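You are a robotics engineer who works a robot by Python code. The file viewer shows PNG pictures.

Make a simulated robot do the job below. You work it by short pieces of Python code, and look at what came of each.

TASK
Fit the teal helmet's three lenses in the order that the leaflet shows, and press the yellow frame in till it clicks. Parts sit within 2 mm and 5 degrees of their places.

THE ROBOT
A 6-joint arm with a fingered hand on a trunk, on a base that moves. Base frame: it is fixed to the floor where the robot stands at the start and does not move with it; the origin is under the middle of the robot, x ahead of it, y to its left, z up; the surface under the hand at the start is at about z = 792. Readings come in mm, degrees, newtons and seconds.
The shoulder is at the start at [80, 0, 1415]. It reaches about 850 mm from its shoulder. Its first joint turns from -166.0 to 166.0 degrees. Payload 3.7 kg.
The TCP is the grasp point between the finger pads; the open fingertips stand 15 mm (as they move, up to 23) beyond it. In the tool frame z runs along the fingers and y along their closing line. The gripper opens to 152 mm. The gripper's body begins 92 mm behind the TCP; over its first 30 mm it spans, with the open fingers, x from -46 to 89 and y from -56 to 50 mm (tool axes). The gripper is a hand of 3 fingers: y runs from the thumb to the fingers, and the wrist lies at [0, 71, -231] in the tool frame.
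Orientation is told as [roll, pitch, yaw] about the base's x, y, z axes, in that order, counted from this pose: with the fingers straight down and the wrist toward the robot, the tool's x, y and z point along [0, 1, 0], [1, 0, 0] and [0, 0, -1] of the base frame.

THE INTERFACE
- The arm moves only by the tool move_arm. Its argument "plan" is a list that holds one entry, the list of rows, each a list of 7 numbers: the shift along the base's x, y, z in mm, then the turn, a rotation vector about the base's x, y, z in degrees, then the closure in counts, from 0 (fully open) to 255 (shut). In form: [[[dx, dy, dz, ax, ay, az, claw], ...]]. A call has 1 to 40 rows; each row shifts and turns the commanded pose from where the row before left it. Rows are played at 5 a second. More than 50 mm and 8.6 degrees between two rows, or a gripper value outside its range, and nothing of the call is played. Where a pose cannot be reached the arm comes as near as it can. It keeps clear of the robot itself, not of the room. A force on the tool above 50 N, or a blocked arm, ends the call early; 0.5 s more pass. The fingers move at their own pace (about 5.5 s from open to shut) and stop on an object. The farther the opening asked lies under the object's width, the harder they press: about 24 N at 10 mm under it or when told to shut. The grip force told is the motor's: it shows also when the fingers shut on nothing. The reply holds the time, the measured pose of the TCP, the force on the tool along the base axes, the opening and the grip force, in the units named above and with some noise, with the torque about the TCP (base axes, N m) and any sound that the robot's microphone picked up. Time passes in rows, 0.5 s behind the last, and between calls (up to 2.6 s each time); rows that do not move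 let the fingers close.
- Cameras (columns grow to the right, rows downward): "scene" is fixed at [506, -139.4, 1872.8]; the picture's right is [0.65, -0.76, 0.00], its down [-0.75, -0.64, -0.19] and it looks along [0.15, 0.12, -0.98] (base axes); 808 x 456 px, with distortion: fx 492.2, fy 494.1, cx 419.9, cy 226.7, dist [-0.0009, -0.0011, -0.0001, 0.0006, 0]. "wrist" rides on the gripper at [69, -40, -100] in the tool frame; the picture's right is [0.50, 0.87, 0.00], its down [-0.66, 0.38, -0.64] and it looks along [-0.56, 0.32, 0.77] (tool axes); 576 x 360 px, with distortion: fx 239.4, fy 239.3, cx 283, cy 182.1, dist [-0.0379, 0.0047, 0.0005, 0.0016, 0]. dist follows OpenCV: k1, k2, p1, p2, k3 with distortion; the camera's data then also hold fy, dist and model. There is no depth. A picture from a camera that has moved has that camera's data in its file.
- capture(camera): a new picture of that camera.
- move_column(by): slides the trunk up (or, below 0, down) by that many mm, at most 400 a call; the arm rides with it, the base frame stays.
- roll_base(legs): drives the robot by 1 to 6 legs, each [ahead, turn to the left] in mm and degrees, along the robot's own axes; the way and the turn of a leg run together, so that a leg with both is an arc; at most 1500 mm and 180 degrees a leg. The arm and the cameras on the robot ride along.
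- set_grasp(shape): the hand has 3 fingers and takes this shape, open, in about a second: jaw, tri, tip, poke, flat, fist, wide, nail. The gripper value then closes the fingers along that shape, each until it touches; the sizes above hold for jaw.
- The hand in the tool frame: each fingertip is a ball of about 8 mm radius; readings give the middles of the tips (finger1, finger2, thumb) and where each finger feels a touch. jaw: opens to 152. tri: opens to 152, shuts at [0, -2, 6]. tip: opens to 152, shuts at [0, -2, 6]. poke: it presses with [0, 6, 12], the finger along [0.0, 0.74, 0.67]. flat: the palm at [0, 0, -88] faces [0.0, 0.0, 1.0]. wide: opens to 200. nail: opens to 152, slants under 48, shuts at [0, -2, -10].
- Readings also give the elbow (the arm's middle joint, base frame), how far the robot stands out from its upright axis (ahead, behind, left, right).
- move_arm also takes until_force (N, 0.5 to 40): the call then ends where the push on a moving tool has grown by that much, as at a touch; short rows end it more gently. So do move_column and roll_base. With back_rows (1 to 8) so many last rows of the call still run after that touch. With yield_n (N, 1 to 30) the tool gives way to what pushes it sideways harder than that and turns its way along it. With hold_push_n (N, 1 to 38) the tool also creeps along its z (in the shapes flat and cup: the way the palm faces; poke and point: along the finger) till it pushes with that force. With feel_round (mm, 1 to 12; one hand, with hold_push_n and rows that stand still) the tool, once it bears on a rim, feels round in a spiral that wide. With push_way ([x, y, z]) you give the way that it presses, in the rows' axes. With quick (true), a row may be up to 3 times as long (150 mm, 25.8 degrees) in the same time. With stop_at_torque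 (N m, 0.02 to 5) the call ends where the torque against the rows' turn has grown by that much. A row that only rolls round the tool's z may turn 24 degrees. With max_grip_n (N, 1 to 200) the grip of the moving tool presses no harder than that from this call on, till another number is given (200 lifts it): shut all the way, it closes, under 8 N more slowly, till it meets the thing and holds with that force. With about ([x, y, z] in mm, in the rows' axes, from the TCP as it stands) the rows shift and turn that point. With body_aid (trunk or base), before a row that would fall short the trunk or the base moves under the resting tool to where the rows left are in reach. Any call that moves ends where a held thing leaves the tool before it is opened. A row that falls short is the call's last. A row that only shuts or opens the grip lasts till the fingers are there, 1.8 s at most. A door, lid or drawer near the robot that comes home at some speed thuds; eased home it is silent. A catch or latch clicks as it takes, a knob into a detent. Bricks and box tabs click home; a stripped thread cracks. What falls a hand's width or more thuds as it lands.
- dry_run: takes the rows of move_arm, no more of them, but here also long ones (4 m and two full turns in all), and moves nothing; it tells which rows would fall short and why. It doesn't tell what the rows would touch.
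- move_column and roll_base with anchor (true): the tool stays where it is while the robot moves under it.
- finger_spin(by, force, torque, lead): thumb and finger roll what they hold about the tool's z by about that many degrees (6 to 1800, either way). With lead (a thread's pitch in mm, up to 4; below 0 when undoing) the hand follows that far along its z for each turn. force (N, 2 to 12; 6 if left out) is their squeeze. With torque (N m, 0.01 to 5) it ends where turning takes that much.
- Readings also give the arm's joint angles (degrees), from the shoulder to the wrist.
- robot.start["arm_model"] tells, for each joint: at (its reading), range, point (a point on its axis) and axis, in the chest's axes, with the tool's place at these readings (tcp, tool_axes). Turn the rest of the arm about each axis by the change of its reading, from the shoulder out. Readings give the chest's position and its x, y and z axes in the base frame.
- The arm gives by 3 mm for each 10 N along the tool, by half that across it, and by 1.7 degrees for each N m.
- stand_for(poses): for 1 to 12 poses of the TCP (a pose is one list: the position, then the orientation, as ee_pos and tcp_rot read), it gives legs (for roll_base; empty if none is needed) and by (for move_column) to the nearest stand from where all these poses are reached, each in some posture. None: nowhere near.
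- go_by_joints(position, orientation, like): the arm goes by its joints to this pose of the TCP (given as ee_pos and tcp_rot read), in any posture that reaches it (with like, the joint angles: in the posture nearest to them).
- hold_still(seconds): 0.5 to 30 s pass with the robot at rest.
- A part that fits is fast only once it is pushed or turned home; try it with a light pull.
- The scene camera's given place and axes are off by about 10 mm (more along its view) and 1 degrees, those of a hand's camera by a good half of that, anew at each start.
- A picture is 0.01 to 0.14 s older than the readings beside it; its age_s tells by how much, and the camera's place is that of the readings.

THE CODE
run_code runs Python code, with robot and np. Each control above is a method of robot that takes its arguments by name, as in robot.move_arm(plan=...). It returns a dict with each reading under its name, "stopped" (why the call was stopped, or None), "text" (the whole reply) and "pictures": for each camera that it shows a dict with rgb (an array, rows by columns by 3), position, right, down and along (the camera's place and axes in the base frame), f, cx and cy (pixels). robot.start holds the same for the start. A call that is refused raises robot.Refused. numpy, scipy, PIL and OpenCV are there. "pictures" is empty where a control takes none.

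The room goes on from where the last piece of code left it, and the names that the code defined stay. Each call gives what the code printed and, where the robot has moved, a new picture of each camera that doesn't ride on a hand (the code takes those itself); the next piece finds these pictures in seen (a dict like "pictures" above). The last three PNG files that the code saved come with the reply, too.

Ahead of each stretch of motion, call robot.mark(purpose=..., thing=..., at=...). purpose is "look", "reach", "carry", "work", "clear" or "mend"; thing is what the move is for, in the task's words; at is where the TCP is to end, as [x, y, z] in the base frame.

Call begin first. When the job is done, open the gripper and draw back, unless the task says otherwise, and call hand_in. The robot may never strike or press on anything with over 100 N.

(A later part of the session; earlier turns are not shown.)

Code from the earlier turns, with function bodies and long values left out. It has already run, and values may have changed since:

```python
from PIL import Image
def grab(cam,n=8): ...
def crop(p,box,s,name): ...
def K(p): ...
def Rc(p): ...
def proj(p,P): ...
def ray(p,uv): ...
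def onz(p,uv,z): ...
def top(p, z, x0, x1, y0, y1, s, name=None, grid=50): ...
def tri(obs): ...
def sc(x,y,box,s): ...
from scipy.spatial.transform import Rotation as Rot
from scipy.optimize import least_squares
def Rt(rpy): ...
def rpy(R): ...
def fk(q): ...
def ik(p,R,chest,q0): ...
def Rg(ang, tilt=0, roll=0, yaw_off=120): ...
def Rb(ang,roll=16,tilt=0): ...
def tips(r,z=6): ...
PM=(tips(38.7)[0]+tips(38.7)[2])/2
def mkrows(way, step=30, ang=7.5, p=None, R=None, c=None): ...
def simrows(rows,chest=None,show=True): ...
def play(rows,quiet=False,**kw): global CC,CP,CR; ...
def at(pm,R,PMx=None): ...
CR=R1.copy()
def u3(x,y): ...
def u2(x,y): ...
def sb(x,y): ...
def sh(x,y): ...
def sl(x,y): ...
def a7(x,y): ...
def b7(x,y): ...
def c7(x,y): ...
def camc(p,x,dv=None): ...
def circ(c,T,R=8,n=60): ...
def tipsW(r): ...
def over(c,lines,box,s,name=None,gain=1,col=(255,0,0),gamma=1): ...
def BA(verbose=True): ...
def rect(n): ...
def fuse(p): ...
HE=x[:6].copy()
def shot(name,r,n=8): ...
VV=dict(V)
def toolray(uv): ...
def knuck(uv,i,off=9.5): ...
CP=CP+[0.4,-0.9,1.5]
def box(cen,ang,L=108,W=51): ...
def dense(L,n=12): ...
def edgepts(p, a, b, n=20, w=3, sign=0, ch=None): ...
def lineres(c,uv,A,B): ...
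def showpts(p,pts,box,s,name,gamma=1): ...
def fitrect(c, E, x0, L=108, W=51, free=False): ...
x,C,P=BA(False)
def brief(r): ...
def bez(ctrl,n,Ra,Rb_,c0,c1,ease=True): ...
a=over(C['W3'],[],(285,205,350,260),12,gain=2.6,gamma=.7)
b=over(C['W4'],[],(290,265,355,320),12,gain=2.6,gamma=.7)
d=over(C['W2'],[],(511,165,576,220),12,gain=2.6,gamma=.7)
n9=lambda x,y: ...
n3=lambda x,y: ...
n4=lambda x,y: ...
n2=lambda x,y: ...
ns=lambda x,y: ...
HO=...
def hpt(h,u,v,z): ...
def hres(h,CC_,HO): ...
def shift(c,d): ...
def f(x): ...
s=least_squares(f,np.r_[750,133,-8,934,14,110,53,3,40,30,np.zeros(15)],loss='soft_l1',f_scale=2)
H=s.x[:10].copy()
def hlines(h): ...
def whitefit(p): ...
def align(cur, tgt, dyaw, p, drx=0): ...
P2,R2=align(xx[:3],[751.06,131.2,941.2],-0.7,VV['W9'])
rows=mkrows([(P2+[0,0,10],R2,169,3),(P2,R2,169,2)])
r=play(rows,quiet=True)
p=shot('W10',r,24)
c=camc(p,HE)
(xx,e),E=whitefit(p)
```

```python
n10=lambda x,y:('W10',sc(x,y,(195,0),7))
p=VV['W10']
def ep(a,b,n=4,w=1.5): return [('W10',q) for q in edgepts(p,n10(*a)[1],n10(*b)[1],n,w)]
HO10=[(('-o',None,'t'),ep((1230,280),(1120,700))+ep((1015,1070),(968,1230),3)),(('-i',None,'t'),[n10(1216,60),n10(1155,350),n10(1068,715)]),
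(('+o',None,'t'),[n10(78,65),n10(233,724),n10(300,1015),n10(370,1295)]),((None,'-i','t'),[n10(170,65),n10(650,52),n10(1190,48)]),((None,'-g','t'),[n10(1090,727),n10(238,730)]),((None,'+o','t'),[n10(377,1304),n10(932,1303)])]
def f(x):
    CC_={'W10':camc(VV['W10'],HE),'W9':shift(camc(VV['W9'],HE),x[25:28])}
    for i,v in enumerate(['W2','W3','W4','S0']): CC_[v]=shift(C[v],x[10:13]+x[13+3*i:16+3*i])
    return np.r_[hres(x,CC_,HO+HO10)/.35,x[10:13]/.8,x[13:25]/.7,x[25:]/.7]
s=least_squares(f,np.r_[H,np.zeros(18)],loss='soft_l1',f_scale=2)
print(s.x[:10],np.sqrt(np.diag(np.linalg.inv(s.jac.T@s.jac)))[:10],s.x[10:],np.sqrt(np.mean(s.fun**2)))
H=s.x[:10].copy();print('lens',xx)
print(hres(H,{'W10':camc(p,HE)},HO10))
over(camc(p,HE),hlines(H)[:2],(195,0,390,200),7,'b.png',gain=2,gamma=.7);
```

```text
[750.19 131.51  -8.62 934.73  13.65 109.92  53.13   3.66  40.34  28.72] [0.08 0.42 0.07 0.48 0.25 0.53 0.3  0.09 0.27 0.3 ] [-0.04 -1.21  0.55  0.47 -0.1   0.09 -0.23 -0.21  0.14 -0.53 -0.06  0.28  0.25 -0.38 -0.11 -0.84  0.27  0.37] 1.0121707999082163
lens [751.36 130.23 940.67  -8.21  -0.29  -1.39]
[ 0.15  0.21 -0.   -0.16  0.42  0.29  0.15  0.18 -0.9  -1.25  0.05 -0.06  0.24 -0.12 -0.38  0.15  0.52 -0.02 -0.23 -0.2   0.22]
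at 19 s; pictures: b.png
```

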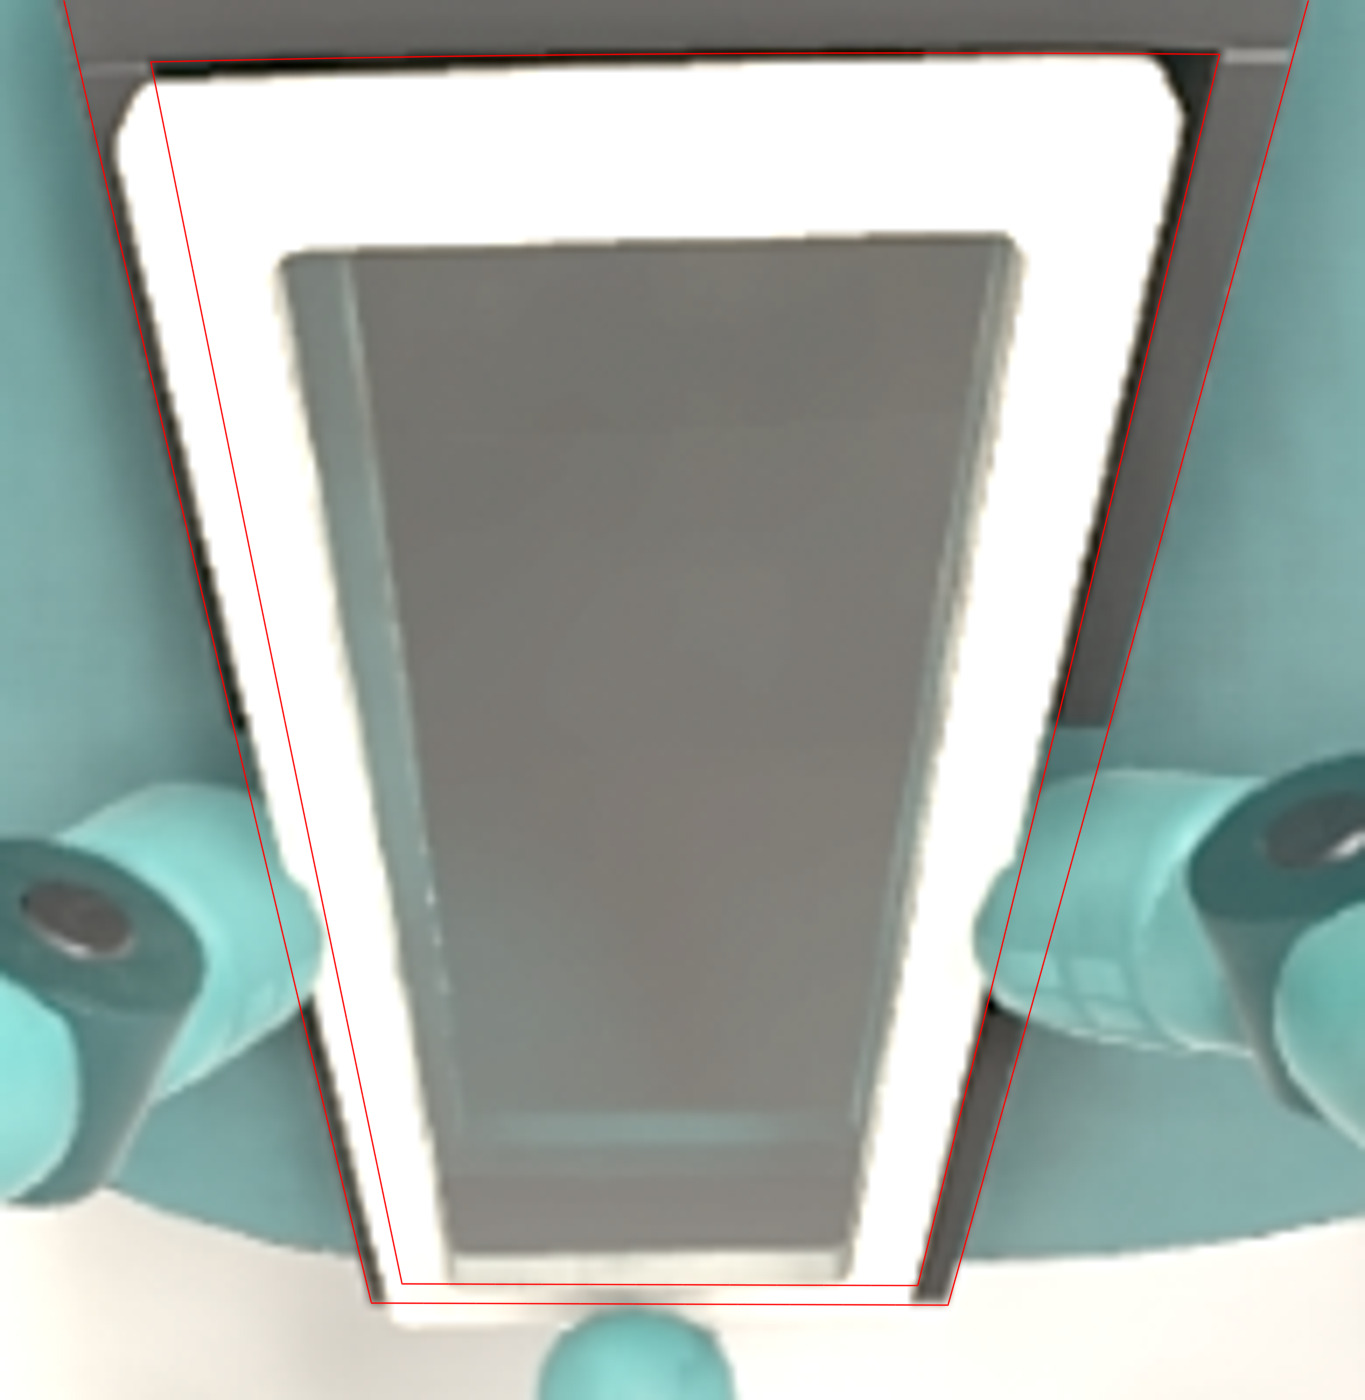

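```python
P2,R2=align(xx[:3],[750.19,131.4,938.9],-0.4,VV['W10'])
robot.mark(purpose='carry',thing='white lens',at=P2.tolist())
r=play(mkrows([(P2,R2,169,2)]),quiet=True);brief(r);p=shot('W11',r,24);c=camc(p,HE)
(xx,e),E=whitefit(p);print(xx,e)
def holderfit(p,h0,segs,w=2.5,fixz=False,show=None):
    c=camc(p,HE);h=h0.copy();g=dict(p);g['rgb']=255*(p['rgb']/255)**(.3)
    for it in range(2):
        ob=[]
        for (u,v,z),a,b,n in segs:
            ts=np.linspace(a,b,n);pts=[]
            for t in ts:
                q=proj(c,[hpt(h,t+k,v,z) if u is None else hpt(h,u,t+k,z) for k in(0,1)])
                pts.append(('c',edgepts(g,q[0],q[1],1,w if it==0 else 1.2)[0]))
            ob.append(((u,v,z),pts))
        s=least_squares(lambda x:np.r_[hres(np.r_[x,h0[4:]],{'c':c},ob),(x[3]-h0[3])*.3],h[:4],loss='cauchy',f_scale=.4)
        h=np.r_[s.x,h0[4:]]
    if show: showpts(p,[np.array([q for _,o in ob for _,q in o])],(180,0,400,200),6,show,gamma=.55)
    return h,round(float(np.median(np.abs(s.fun))),2)
SEG=[(('-o',None,'t'),-54,-17,10),(('+o',None,'t'),-54,-17,10),(('-o',None,'t'),28,55,5),(('+o',None,'t'),28,55,5),((None,'-g','t'),-29,-28,2),((None,'-g','t'),28,29,2),((None,'+o','t'),-29,-28,2),((None,'+o','t'),28,29,2)]
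h,e=holderfit(p,H,SEG,show='c.png');print(h[:4],e)
over(c,hlines(h)[:2],(195,0,390,200),7,'a.png',gain=1.25,gamma=.6);
```

```text
stopped None meas-cmd [ 0.32  0.32 -0.68] [-0.1  -0.21 -0.18]
{'clock': 20.0, 'stopped': None, 'ee_pos': [753.5, 148.2, 948.2], 'force': [0.6, -1.0, -1.3], 'torque': [-0.02, 0.03, -0.01], 'width': 52.6, 'finger_force': 3.1, 'fingertips': [[31.6, 18.4, 7.9], [-25.7, 14.9, 4.2], [-0.7, -35.5, 7.1]], 'touch': [[29.4, 12.9, 6.8], None, [2.8, -31.1, 6.8]]}
fused-cmd [ 0.56  0.37 -0.99] [-0.16 -0.12 -0.14]
[750.18 132.27 939.31  -8.71   1.05  -1.01] 0.19
[750.75 131.31  -8.62 935.05] 0.11
at 20 s; pictures: scene, c.png, a.png
```

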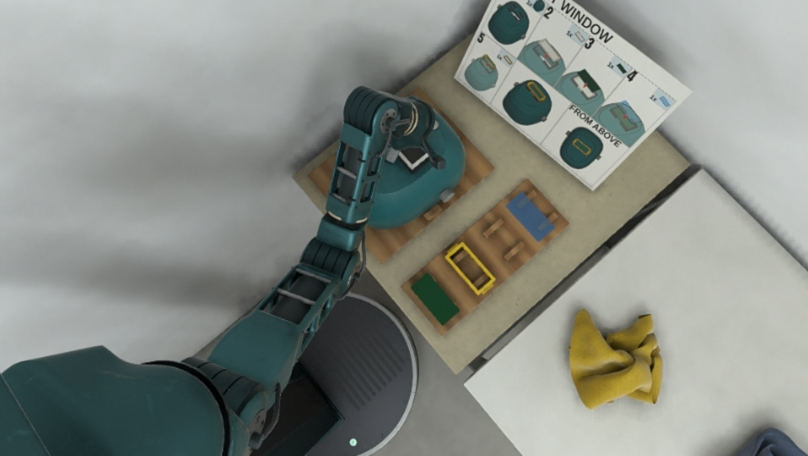

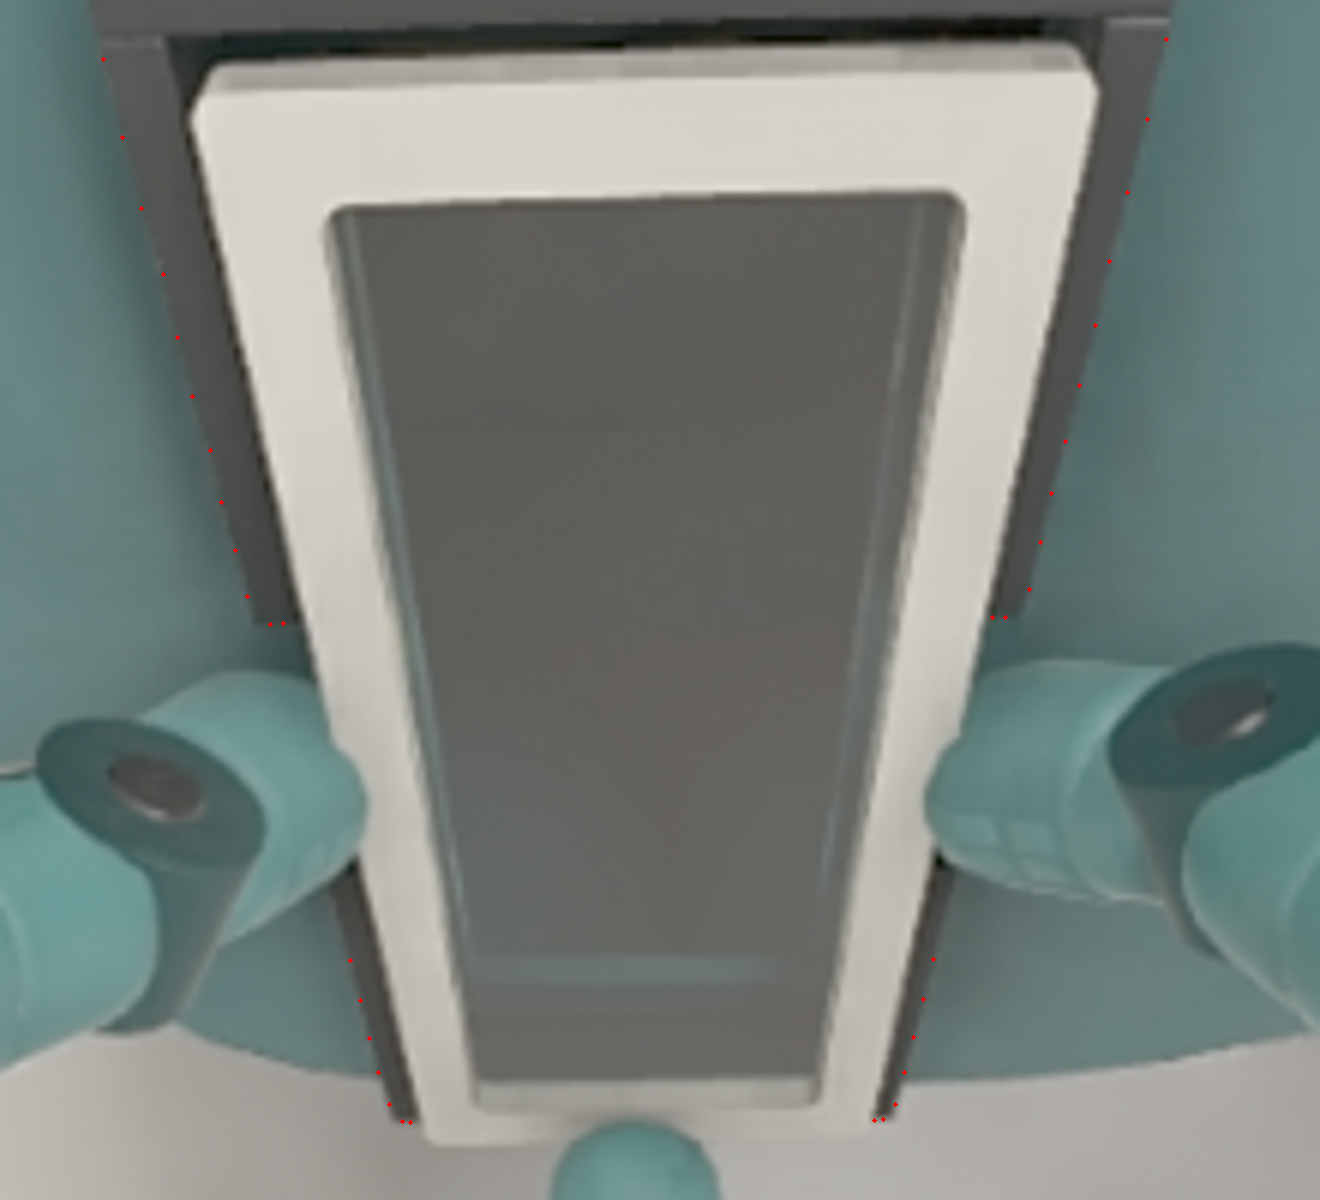

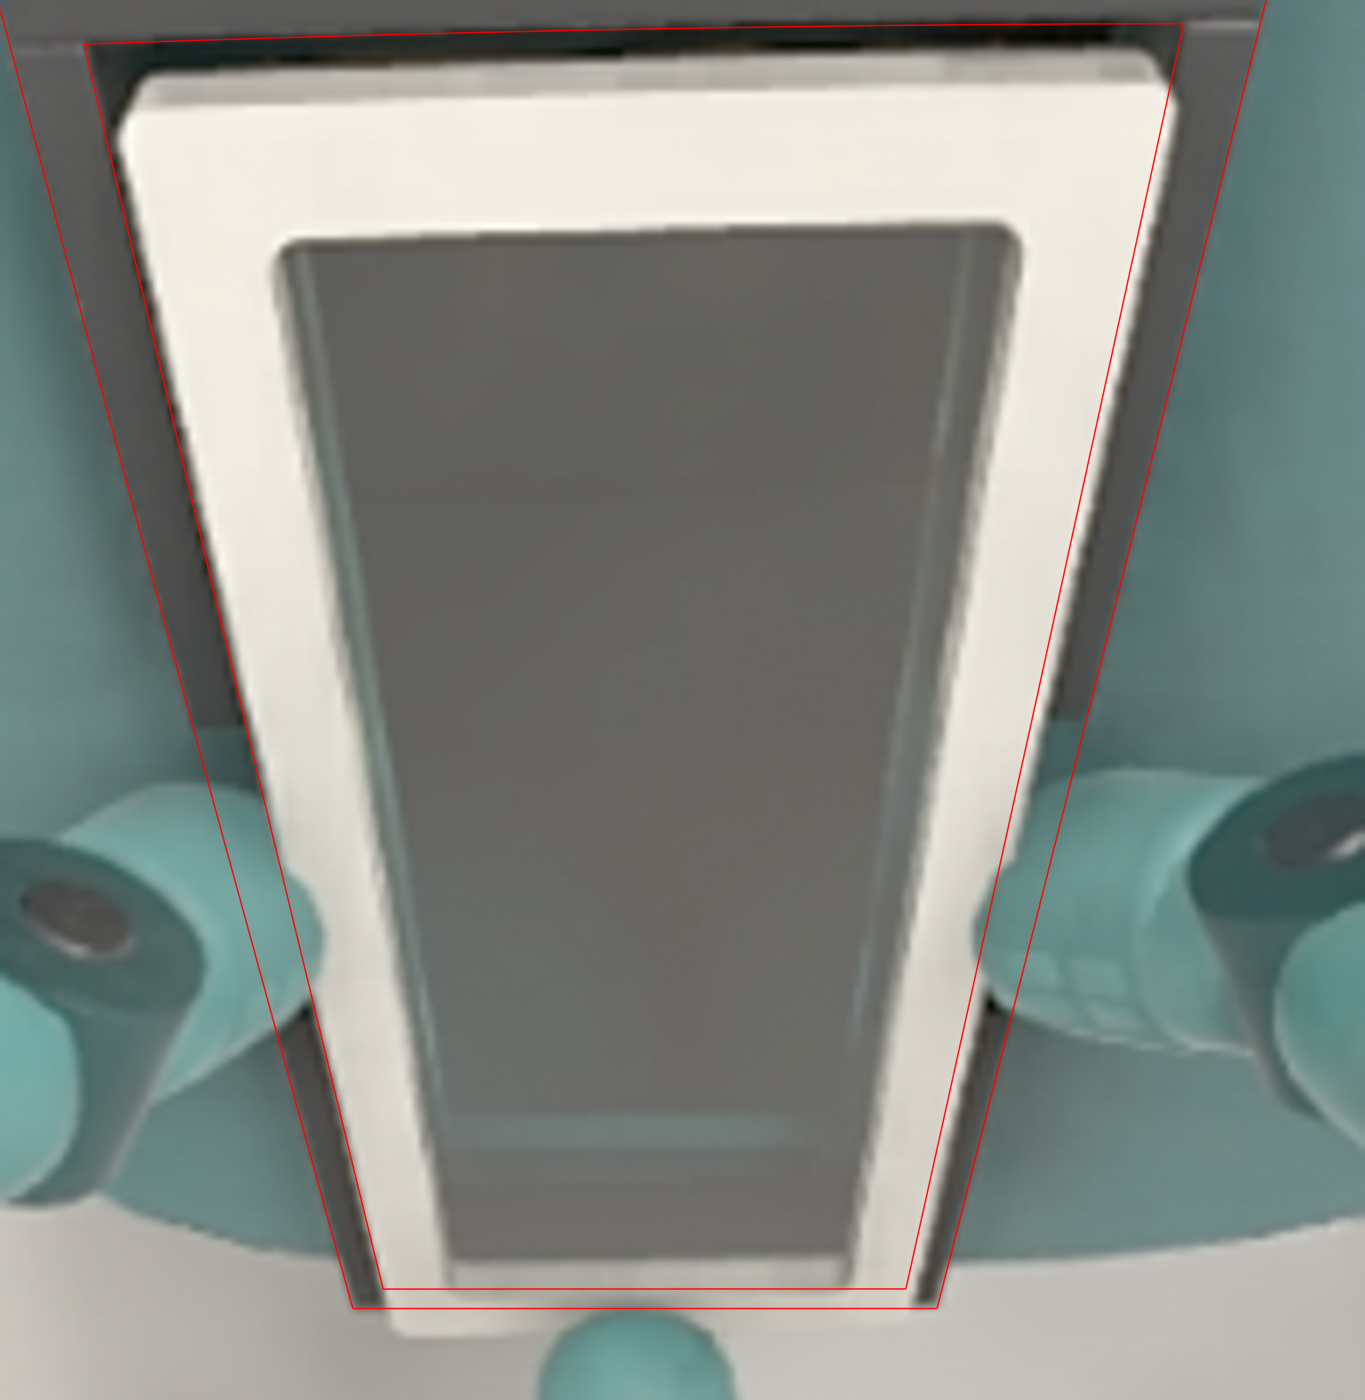

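```python
robot.mark(purpose='carry',thing='white lens',at=(CP+[.35,-1.1,-3.5]).tolist())
r=play([[.35,-1.1,0,0,0,0,169],[0,0,-1,0,0,0,169],[0,0,-1.2,0,0,0,169],[0,0,-1.3,0,0,0,169]],quiet=True,until_force=3);brief(r);p=shot('W12',r,24);c=camc(p,HE)
(xx,e),E=whitefit(p);print(xx,e)
h,e=holderfit(p,H,SEG);print(h[:4],e)
over(c,[],(185,0,395,200),7,'a.png',gain=1.25,gamma=.6);
```

```text
stopped None meas-cmd [ 0.77  0.82 -0.88] [-0.17 -0.14 -0.16]
{'clock': 21.3, 'stopped': None, 'ee_pos': [754.3, 147.6, 944.5], 'force': [0.8, 0.2, -0.8], 'torque': [0.02, -0.02, 0.04], 'width': 52.3, 'finger_force': 5.7, 'fingertips': [[32.4, 17.6, 6.1], [-23.2, 12.8, 4.2], [-0.7, -36.4, 6.1]], 'touch': [[29.7, 12.6, 6.6], None, [2.4, -31.7, 6.0]]}
fused-cmd [ 0.97  0.6  -0.27] [-0.2  -0.1  -0.12]
[750.94 131.22 936.83  -8.83   0.19  -1.42] 0.24
[751.2  132.7   -8.62 935.4 ] 0.15
at 21 s; pictures: scene, a.png
```

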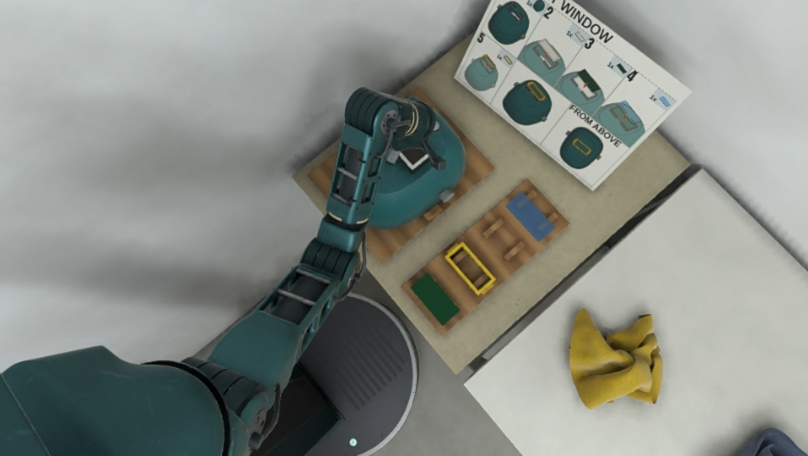

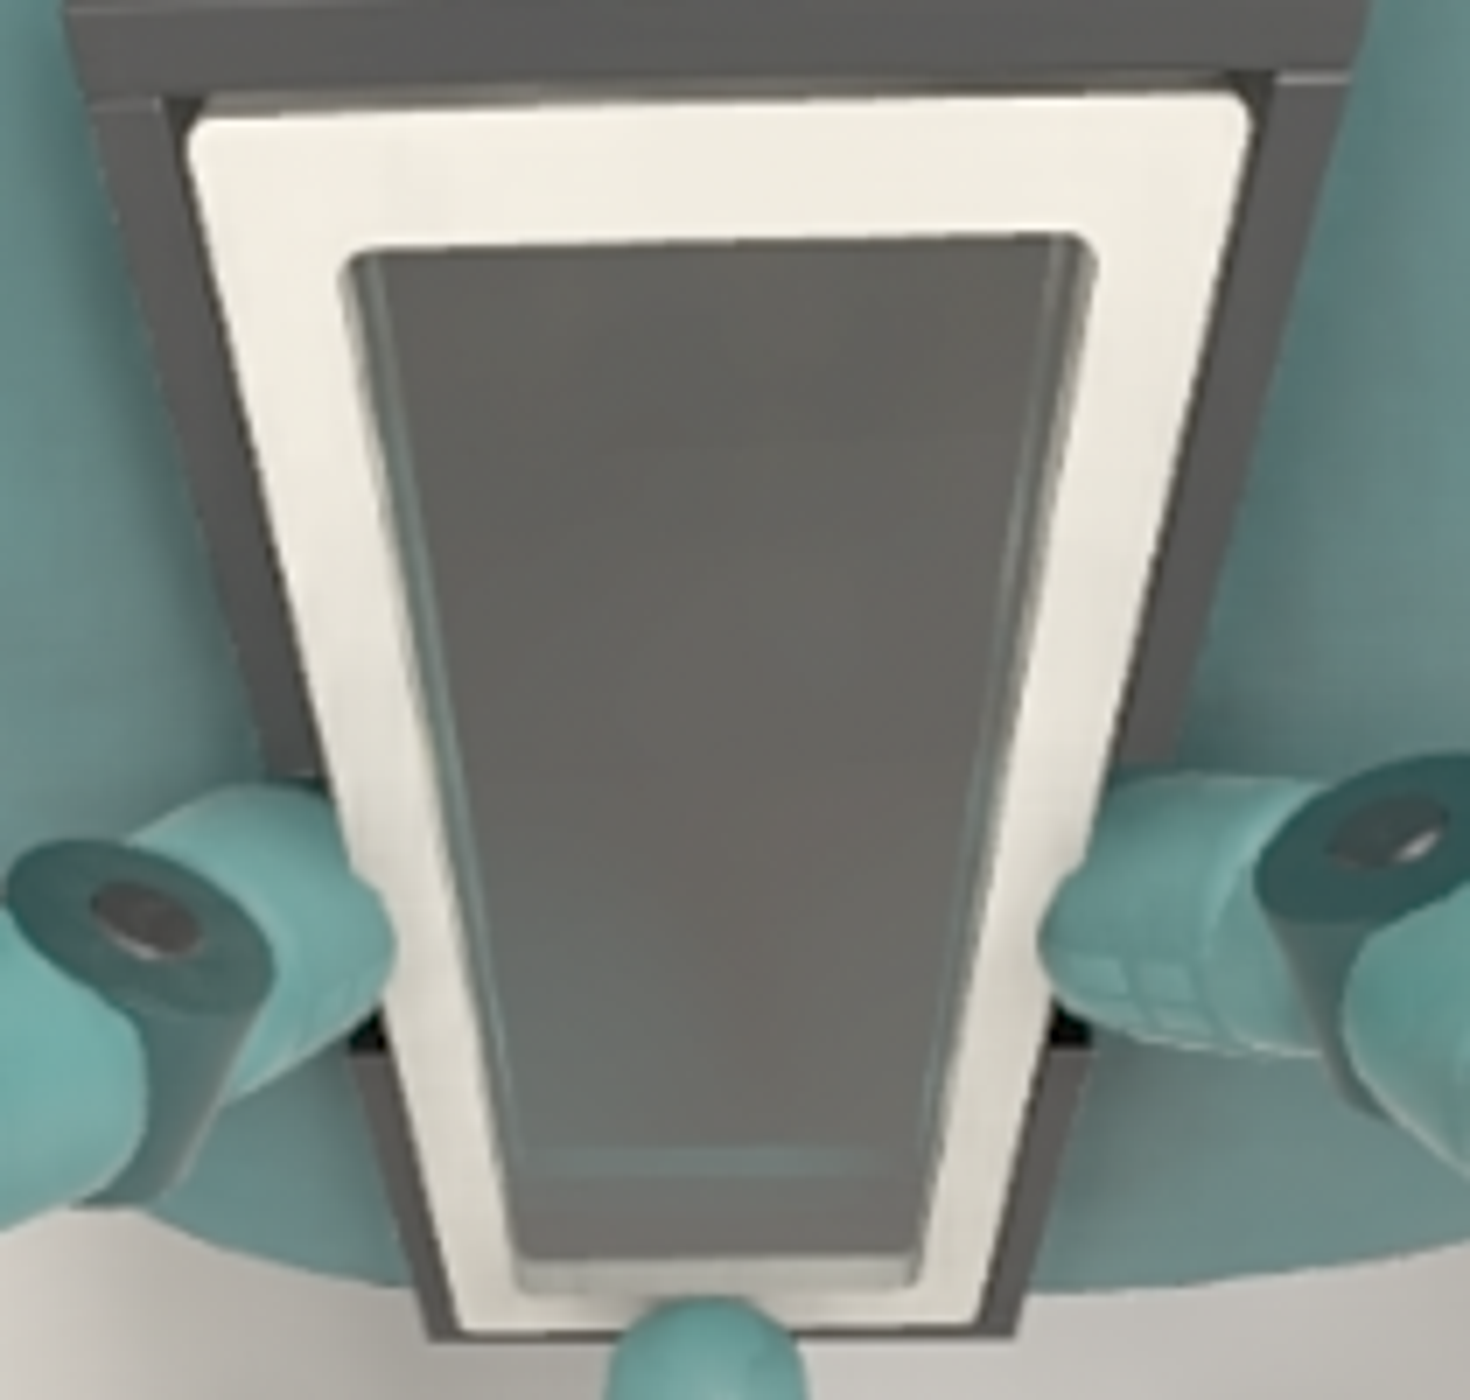

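```python
robot.mark(purpose='carry',thing='white lens',at=(CP+[0,.3,-5.5]).tolist())
r=play([[0.05,.3,-1.5,0,0,0,169]]+[[0,0,-1,0,0,0,169]]*4,until_force=2.5);p=shot('W13',r,24);c=camc(p,HE)
(xx,e),E=whitefit(p);print(xx,e)
h,e=holderfit(p,H,SEG[:4]+SEG[6:]+[((None,'-i','t'),-20,20,6)],w=3.5);print(h[:4],e)
over(c,[],(185,0,395,200),7,'a.png',gain=1.25,gamma=.6);
```

```text
clock: 22.7
ee_pos: [753.3, 148.0, 942.9]
tcp_rot: [-13.9, -7.7, 141.4]
force: [-0.5, 0.0, 0.6]
torque: [0.0, 0.01, 0.03]
width: 54.1
finger_force: 4.0
shape: jaw
fingertips: [[31.8, 18.3, 5.6], [-24.9, 13.9, 5.6], [-0.7, -36.4, 6.1]]
touch: [[30.6, 12.8, 7.0], -, [2.3, -30.9, 5.3]]
joint angles: [-28.6, 30.7, 0.0, 95.1, -21.7, -97.7, -123.3]
elbow: [470.6, 47.0, 1052.5]
joints allow a turn about the tool's z of: [30.0, -50.0]
trunk travel left (down, up): [-685.0, 155.0]
robot x, y, heading: [199.3, -14.3, -8.0]
stands out: [596.0, 268.0, 304.0, 304.0]
chest position: [200.6, -13.4, 1324.0]
chest axes: [[0.9903, -0.1392, 0.0], [0.1392, 0.9903, 0.0], [0.0, 0.0, 1.0]]
stopped in row 5: the force on the tool changed by as much as was asked; the commanded pose now lies on the row's line, as far along as the tool got
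stopped stopped in row 5: the force on the tool changed by as much as was asked; the commanded pose now lies on the row's line, as far along as the tool got meas-cmd [-0.28  0.92  3.02] [-0.17 -0.14 -0.16]
fused-cmd [0.3  0.6  3.12] [-0.19 -0.07 -0.13]
[750.37 131.46 935.01  -8.89   0.56  -1.3 ] 0.09
[750.42 131.86  -8.53 935.76] 0.12
at 23 s; pictures: scene, a.png
```

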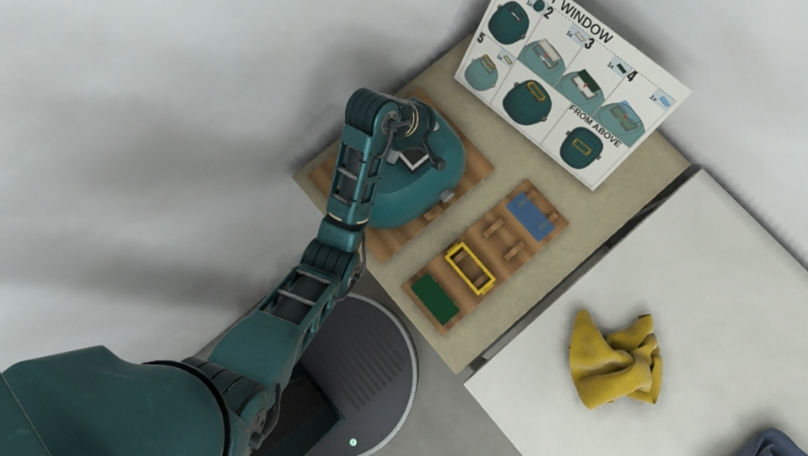

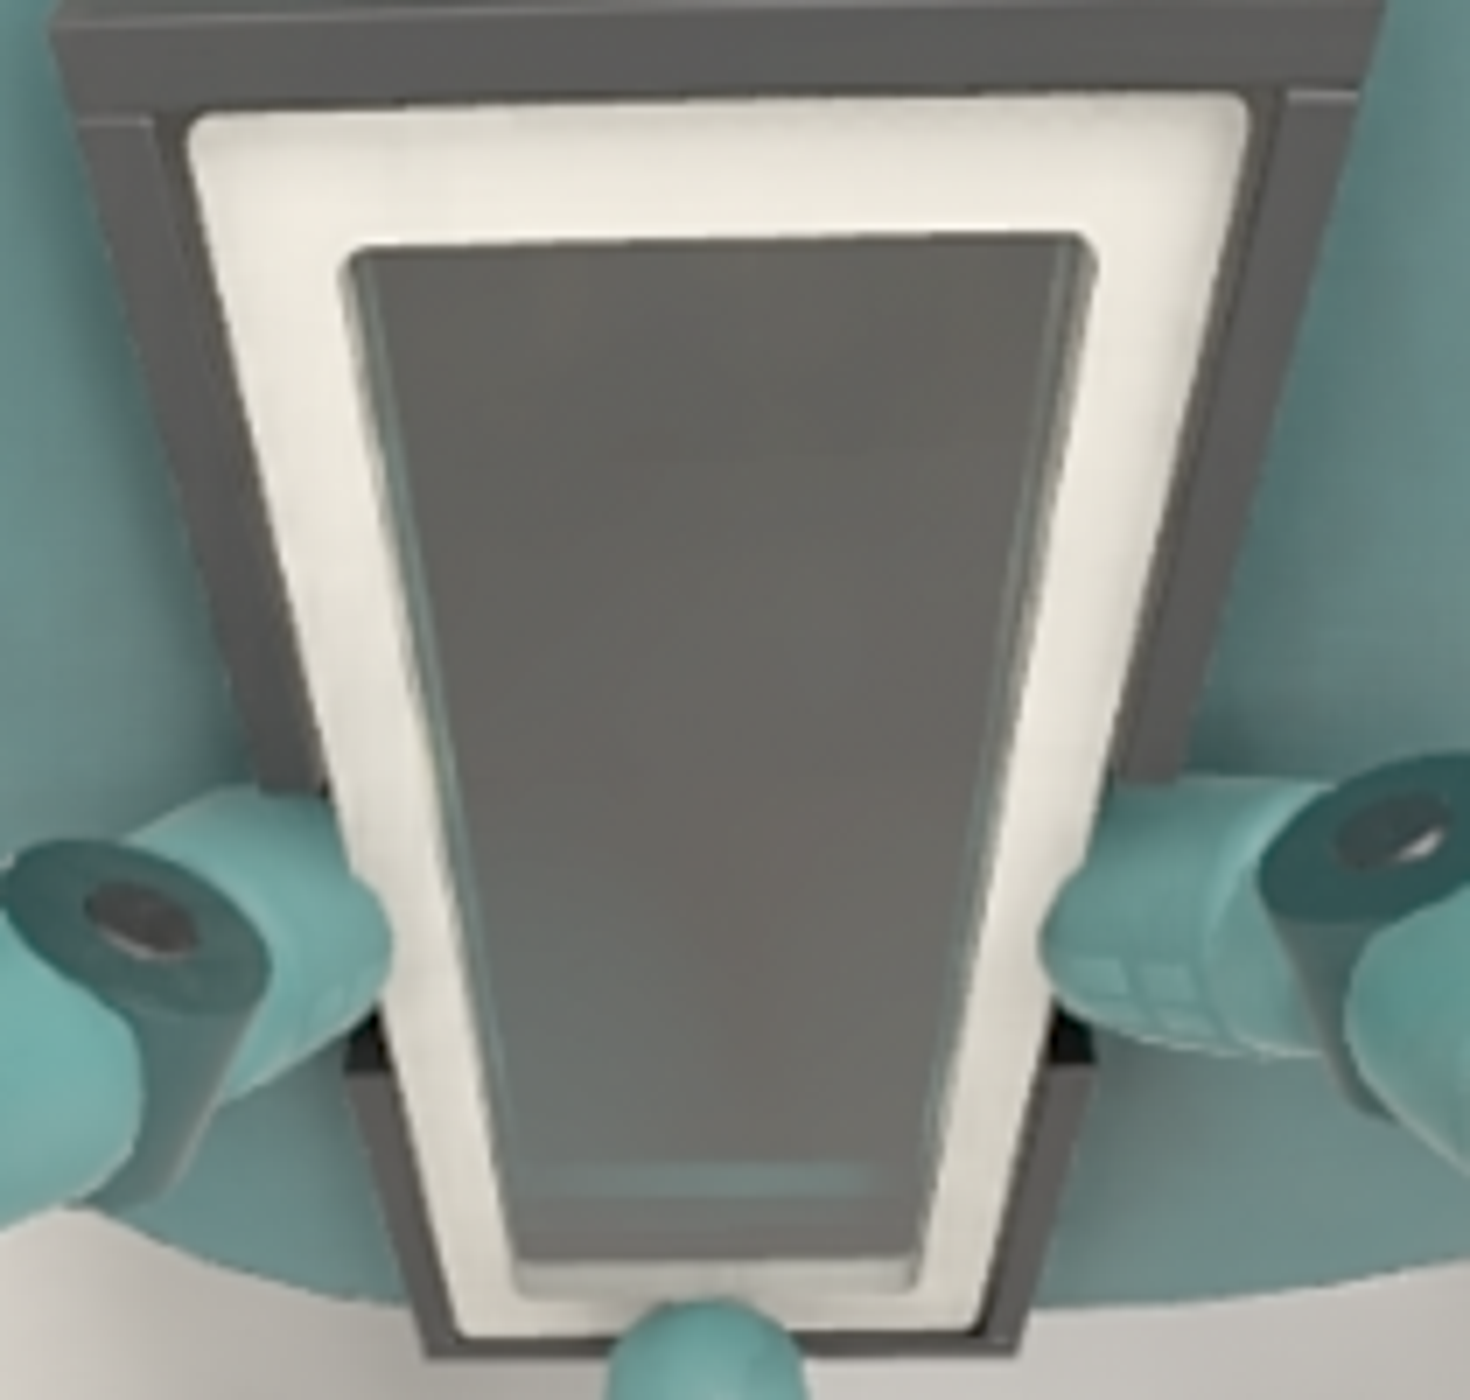

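```python
CP=p['t']-np.array([.5,.5,-.8])
TOUCH=(p['t'].copy(),p['R'].copy())
robot.mark(purpose='clear',thing='white lens',at=(CP+[0,0,25]).tolist())
r=play([[0,0,0,0,0,0,142]]+[[0,0,d,0,0,0,c_] for d,c_ in((4,142),(9,140),(12,130))]);p=shot('W14',r,24);c=camc(p,HE)
h,e=holderfit(p,H,SEG,show='c.png');print(h[:4],e)
```

```text
clock: 24.8
ee_pos: [753.0, 146.9, 967.7]
tcp_rot: [-13.9, -7.7, 141.4]
force: [-0.1, -0.2, -1.3]
torque: [0.01, 0.01, 0.0]
width: 74.1
finger_force: 0.0
shape: jaw
fingertips: [[40.0, 22.5, 6.9], [-38.9, 22.7, 6.0], [-0.4, -45.3, 6.2]]
joint angles: [-28.7, 32.7, 0.0, 97.5, -22.0, -101.7, -125.0]
elbow: [481.9, 48.5, 1058.2]
joints allow a turn about the tool's z of: [20.0, -50.0]
trunk travel left (down, up): [-685.0, 155.0]
robot x, y, heading: [199.3, -14.3, -8.0]
stands out: [599.0, 268.0, 304.0, 304.0]
chest position: [200.6, -13.3, 1324.0]
chest axes: [[0.9903, -0.1393, 0.0], [0.1393, 0.9903, -0.0001], [0.0, 0.0001, 1.0]]
stopped None meas-cmd [-0.39 -0.29 -1.1 ] [-0.17 -0.14 -0.16]
fused-cmd [-0.28  0.34 -1.16] [-0.2  -0.05 -0.16]
[750.18 131.42  -8.53 935.55] 0.13
at 25 s; pictures: scene, a.png, c.png
```

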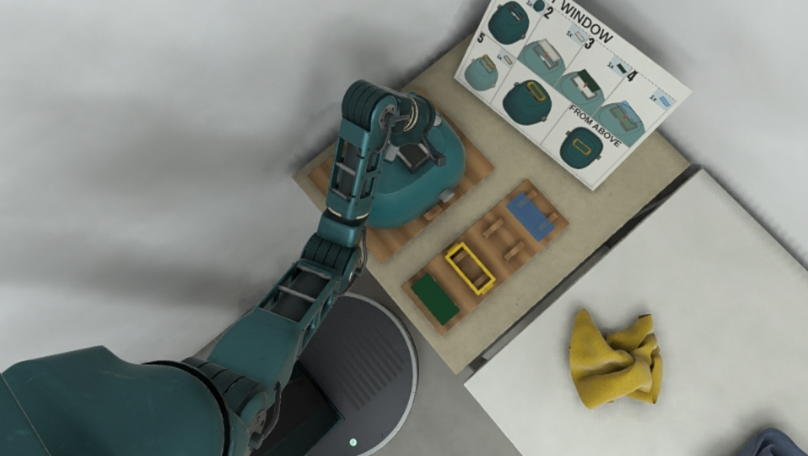

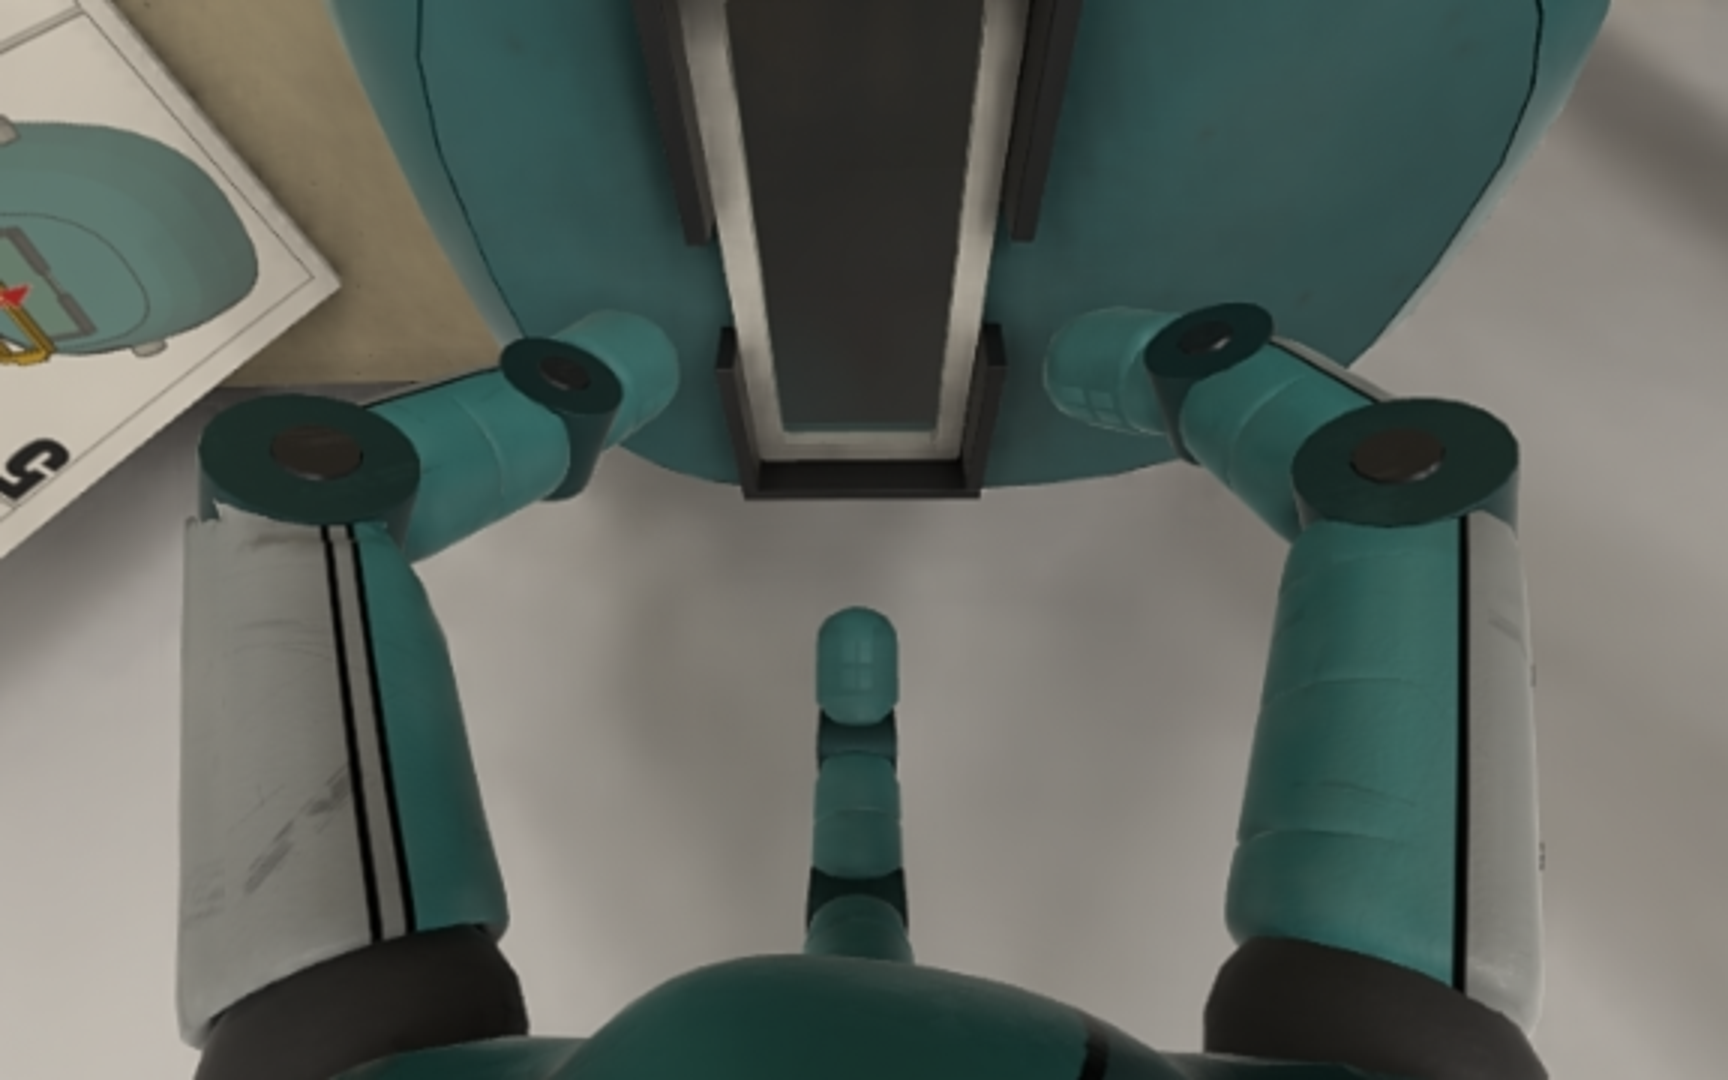

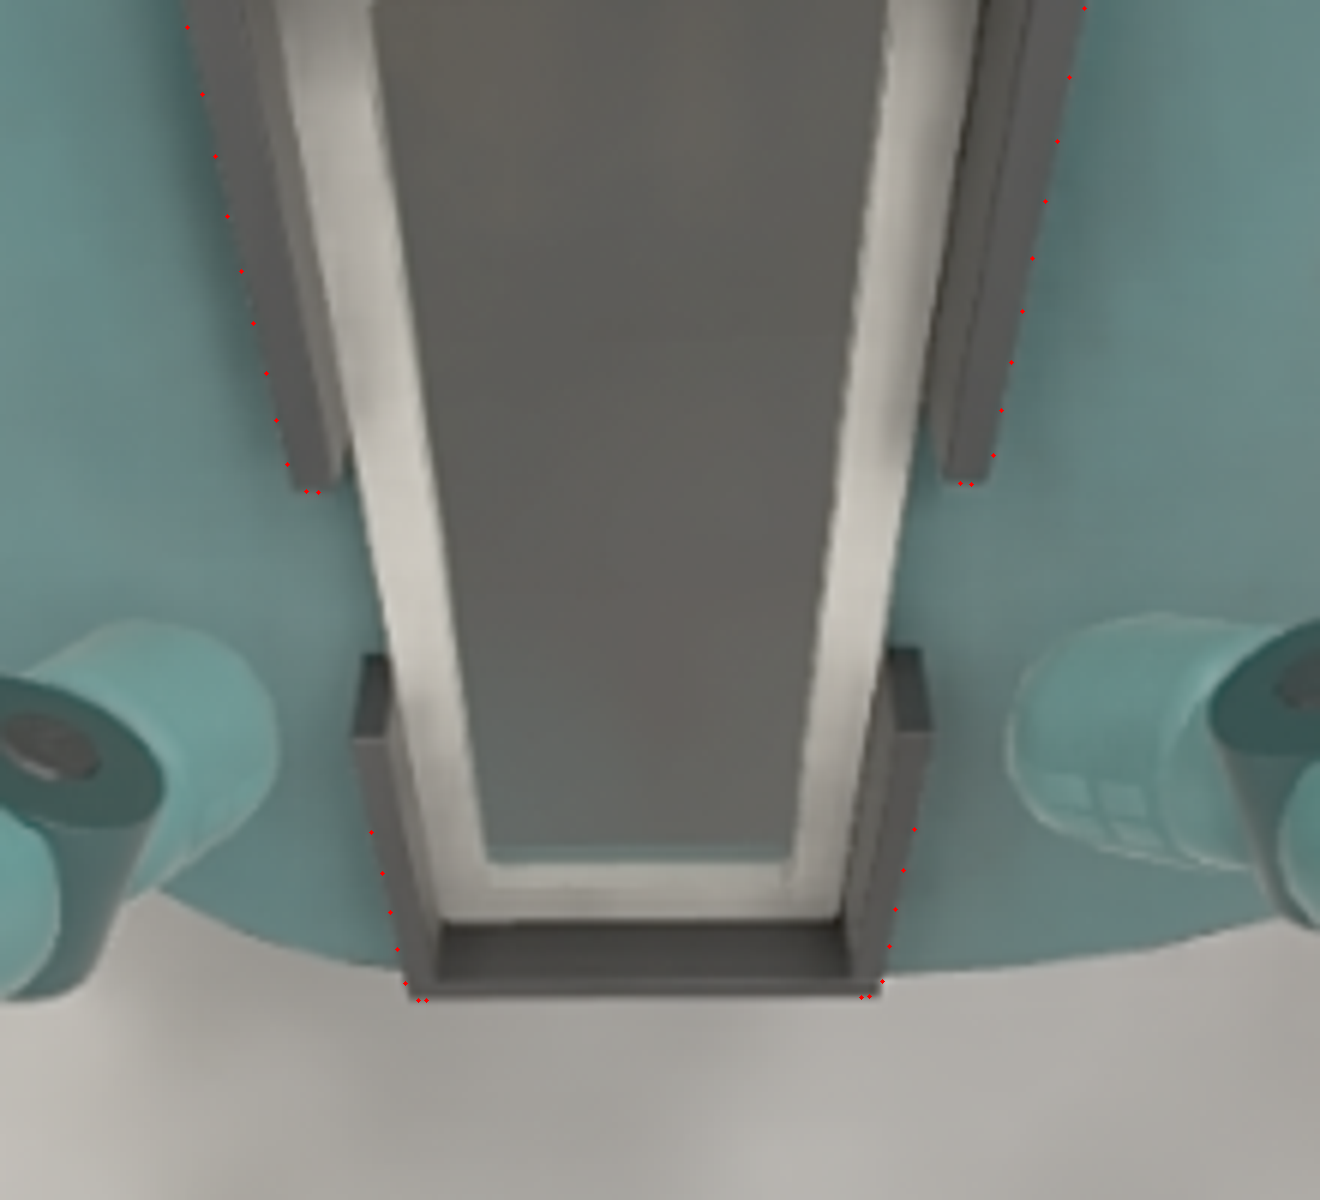

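```python
p=VV['W14'];c=camc(p,HE);s6=lambda x,y:sc(x,y,(180,0),6)
E={'F':edgepts(p,s6(290,100),s6(432,890)),'N':edgepts(p,s6(965,100),s6(842,890)),'L':edgepts(p,s6(470,922),s6(810,920))}
print('white in pocket',fitrect(c,E,[750,131,926,-8.5],free=2))
print([onz(C['S0'],sb(*q),801)[0] for q in((225,646),(123,737),(420,873),(316,965))])
c=C['W4'];E={'F':edgepts(c,b7(1300,180),b7(890,740),w=1.5),'N':edgepts(c,b7(1620,355),b7(1120,860)),'R':edgepts(c,b7(1390,104),b7(1620,120),w=2)}
print(fitrect(c,E,[560,-114,801,-8]))
c=camc(VV['W8'],HE);E={'F':edgepts(c,u3(1700,130),u3(1480,380),w=1.5),'N':edgepts(c,u3(1640,395),u3(1715,335),8),'L':edgepts(c,u3(1470,407),u3(1610,407),w=2)}
print(fitrect(c,E,[560,-114,801,-8]))
GG=np.array([560.0,-114.3,800.4]);RG=Rb(-8.3);g=at(GG,RG)
rows=mkrows(bez([CP,CP+[-50,-110,50],g+[10,10,190],g+[0,0,22]],15,CR,RG,130,125)+[(g,RG,125,3)]);simrows(rows)
```

```text
white in pocket (array([750.73, 130.92, 926.34,  -8.61,  -0.22,   0.11]), 0.09)
[array([592.45, -63.53, 801.  ]), array([543.18, -57.2 , 801.  ]), array([ 576.99, -169.84,  801.  ]), array([ 527.85, -162.74,  801.  ])]
(array([ 560.54, -113.18,  798.85,   -8.74,    0.  ,    0.  ]), 0.16)
(array([ 558.96, -111.46,  799.26,   -8.5 ,    0.  ,    0.  ]), 0.12)
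[748. 137. 973.] [-14.  -8. 142.] 130 [ -27.   32.  100.  -21. -103. -127.] 0.0
[741. 122. 979.] [-14.  -8. 142.] 130 [ -26.   31.  104.  -21. -105. -129.] 0.0
[730. 103. 985.] [-14.  -8. 142.] 129 [ -24.   30.  109.  -20. -108. -131.] 0.0
[715.  80. 990.] [-14.  -8. 142.] 129 [ -21.   28.  114.  -19. -110. -134.] 0.0
[697.  54. 993.] [-14.  -8. 142.] 129 [ -18.   25.  120.  -17. -113. -138.] 0.0
[676.  27. 993.] [-14.  -8. 142.] 128 [ -13.   22.  125.  -15. -115. -141.] 0.0
[653.  -1. 987.] [-14.  -8. 142.] 128 [  -9.   19.  130.  -12. -115. -144.] 1.8
[630. -27. 976.] [-14.  -8. 142.] 127 [  -4.   15.  134.   -9. -115. -147.] 0.0
[609. -50. 959.] [-14.  -8. 142.] 127 [   2.   10.  136.   -5. -112. -150.] 0.0
[591. -69. 936.] [-14.  -8. 142.] 126 [   7.    5.  136.   -2. -106. -152.] 0.0
[579. -82. 910.] [-14.  -8. 142.] 126 [  10.    0.  135.   -0. -100. -155.] 0.0
[570. -90. 885.] [-14.  -8. 143.] 126 [  13.   -3.  132.    1.  -94. -157.] 0.0
[566. -94. 863.] [-14.  -8. 143.] 125 [  14.   -6.  129.    2.  -89. -158.] 0.0
[563. -97. 846.] [-14.  -8. 143.] 125 [  15.   -7.  126.    3.  -85. -159.] 0.0
[562. -98. 834.] [-14.  -8. 143.] 125 [  15.   -8.  124.    3.  -82. -160.] 0.0
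[562. -98. 826.] [-14.  -8. 143.] 125 [  15.   -8.  123.    3.  -80. -160.] 0.0
[562. -98. 819.] [-14.  -8. 143.] 125 [  15.   -9.  122.    3.  -78. -160.] 0.0
[562. -98. 812.] [-14.  -8. 143.] 125 [  15.   -9.  120.    3.  -77. -160.] 0.0
at 25 s; pictures: none, as the robot has not moved
```

```python
GG=np.array([560.0,-113.5,800.4]);RG=Rb(-8.5);g=at(GG,RG)
rows=mkrows(bez([CP,CP+[-40,-110,25],g+[15,0,170],g+[0,0,22]],14,CR,RG,130,130)+[(g,RG,130,3)]);simrows(rows)
robot.mark(purpose='reach',thing='green lens',at=g.tolist())
r=play(rows,quiet=True);brief(r);p=shot('W15',r,16)
```

```text
[749. 135. 971.] [-14.  -8. 142.] 130 [ -27.   32.  100.  -21. -103. -127.] 0.0
[741. 118. 974.] [-14.  -8. 142.] 130 [ -25.   30.  104.  -20. -105. -129.] 0.0
[730.  97. 977.] [-14.  -8. 142.] 130 [ -23.   29.  108.  -19. -107. -132.] 0.0
[714.  71. 979.] [-14.  -8. 142.] 130 [ -20.   26.  114.  -18. -108. -135.] 0.0
[696.  44. 978.] [-14.  -8. 142.] 130 [ -16.   23.  119.  -16. -110. -138.] 0.0
[674.  15. 975.] [-14.  -8. 142.] 130 [ -11.   20.  124.  -13. -111. -141.] 0.0
[651. -14. 967.] [-14.  -8. 142.] 130 [  -6.   16.  129.  -10. -111. -144.] 0.0
[627. -40. 954.] [-14.  -8. 142.] 130 [  -1.   11.  132.   -7. -109. -148.] 0.0
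[605. -62. 935.] [-14.  -8. 142.] 130 [   5.    6.  134.   -4. -106. -151.] 0.0
[588. -79. 912.] [-14.  -8. 142.] 130 [   9.    2.  133.   -1. -101. -154.] 0.0
[575. -89. 888.] [-14.  -8. 142.] 130 [  12.   -2.  132.    1.  -95. -156.] 0.0
[568. -95. 865.] [-14.  -8. 142.] 130 [  14.   -5.  129.    2.  -89. -158.] 0.0
[564. -96. 846.] [-14.  -8. 142.] 130 [  15.   -7.  126.    2.  -85. -159.] 0.0
[563. -97. 834.] [-14.  -8. 142.] 130 [  15.   -8.  124.    3.  -82. -159.] 0.0
[563. -97. 826.] [-14.  -8. 142.] 130 [  15.   -9.  123.    3.  -80. -159.] 0.0
[563. -97. 819.] [-14.  -8. 142.] 130 [  15.   -9.  122.    3.  -78. -159.] 0.0
[563. -97. 812.] [-14.  -8. 142.] 130 [  15.   -9.  120.    3.  -77. -159.] 0.0
stopped None meas-cmd [-0.1   0.44 -2.5 ] [ 0.09  0.03 -0.18]
{'clock': 28.5, 'stopped': None, 'ee_pos': [562.4, -96.3, 809.0], 'force': [-0.5, 0.1, 0.0], 'torque': [-0.02, -0.02, -0.03], 'width': 74.1, 'finger_force': 0.0, 'fingertips': [[40.0, 22.5, 6.9], [-38.9, 22.7, 6.0], [-0.4, -45.3, 6.2]]}
fused-cmd [-0.17  0.61 -2.62] [ 0.04  0.07 -0.07]
at 29 s; pictures: scene, a.png
```

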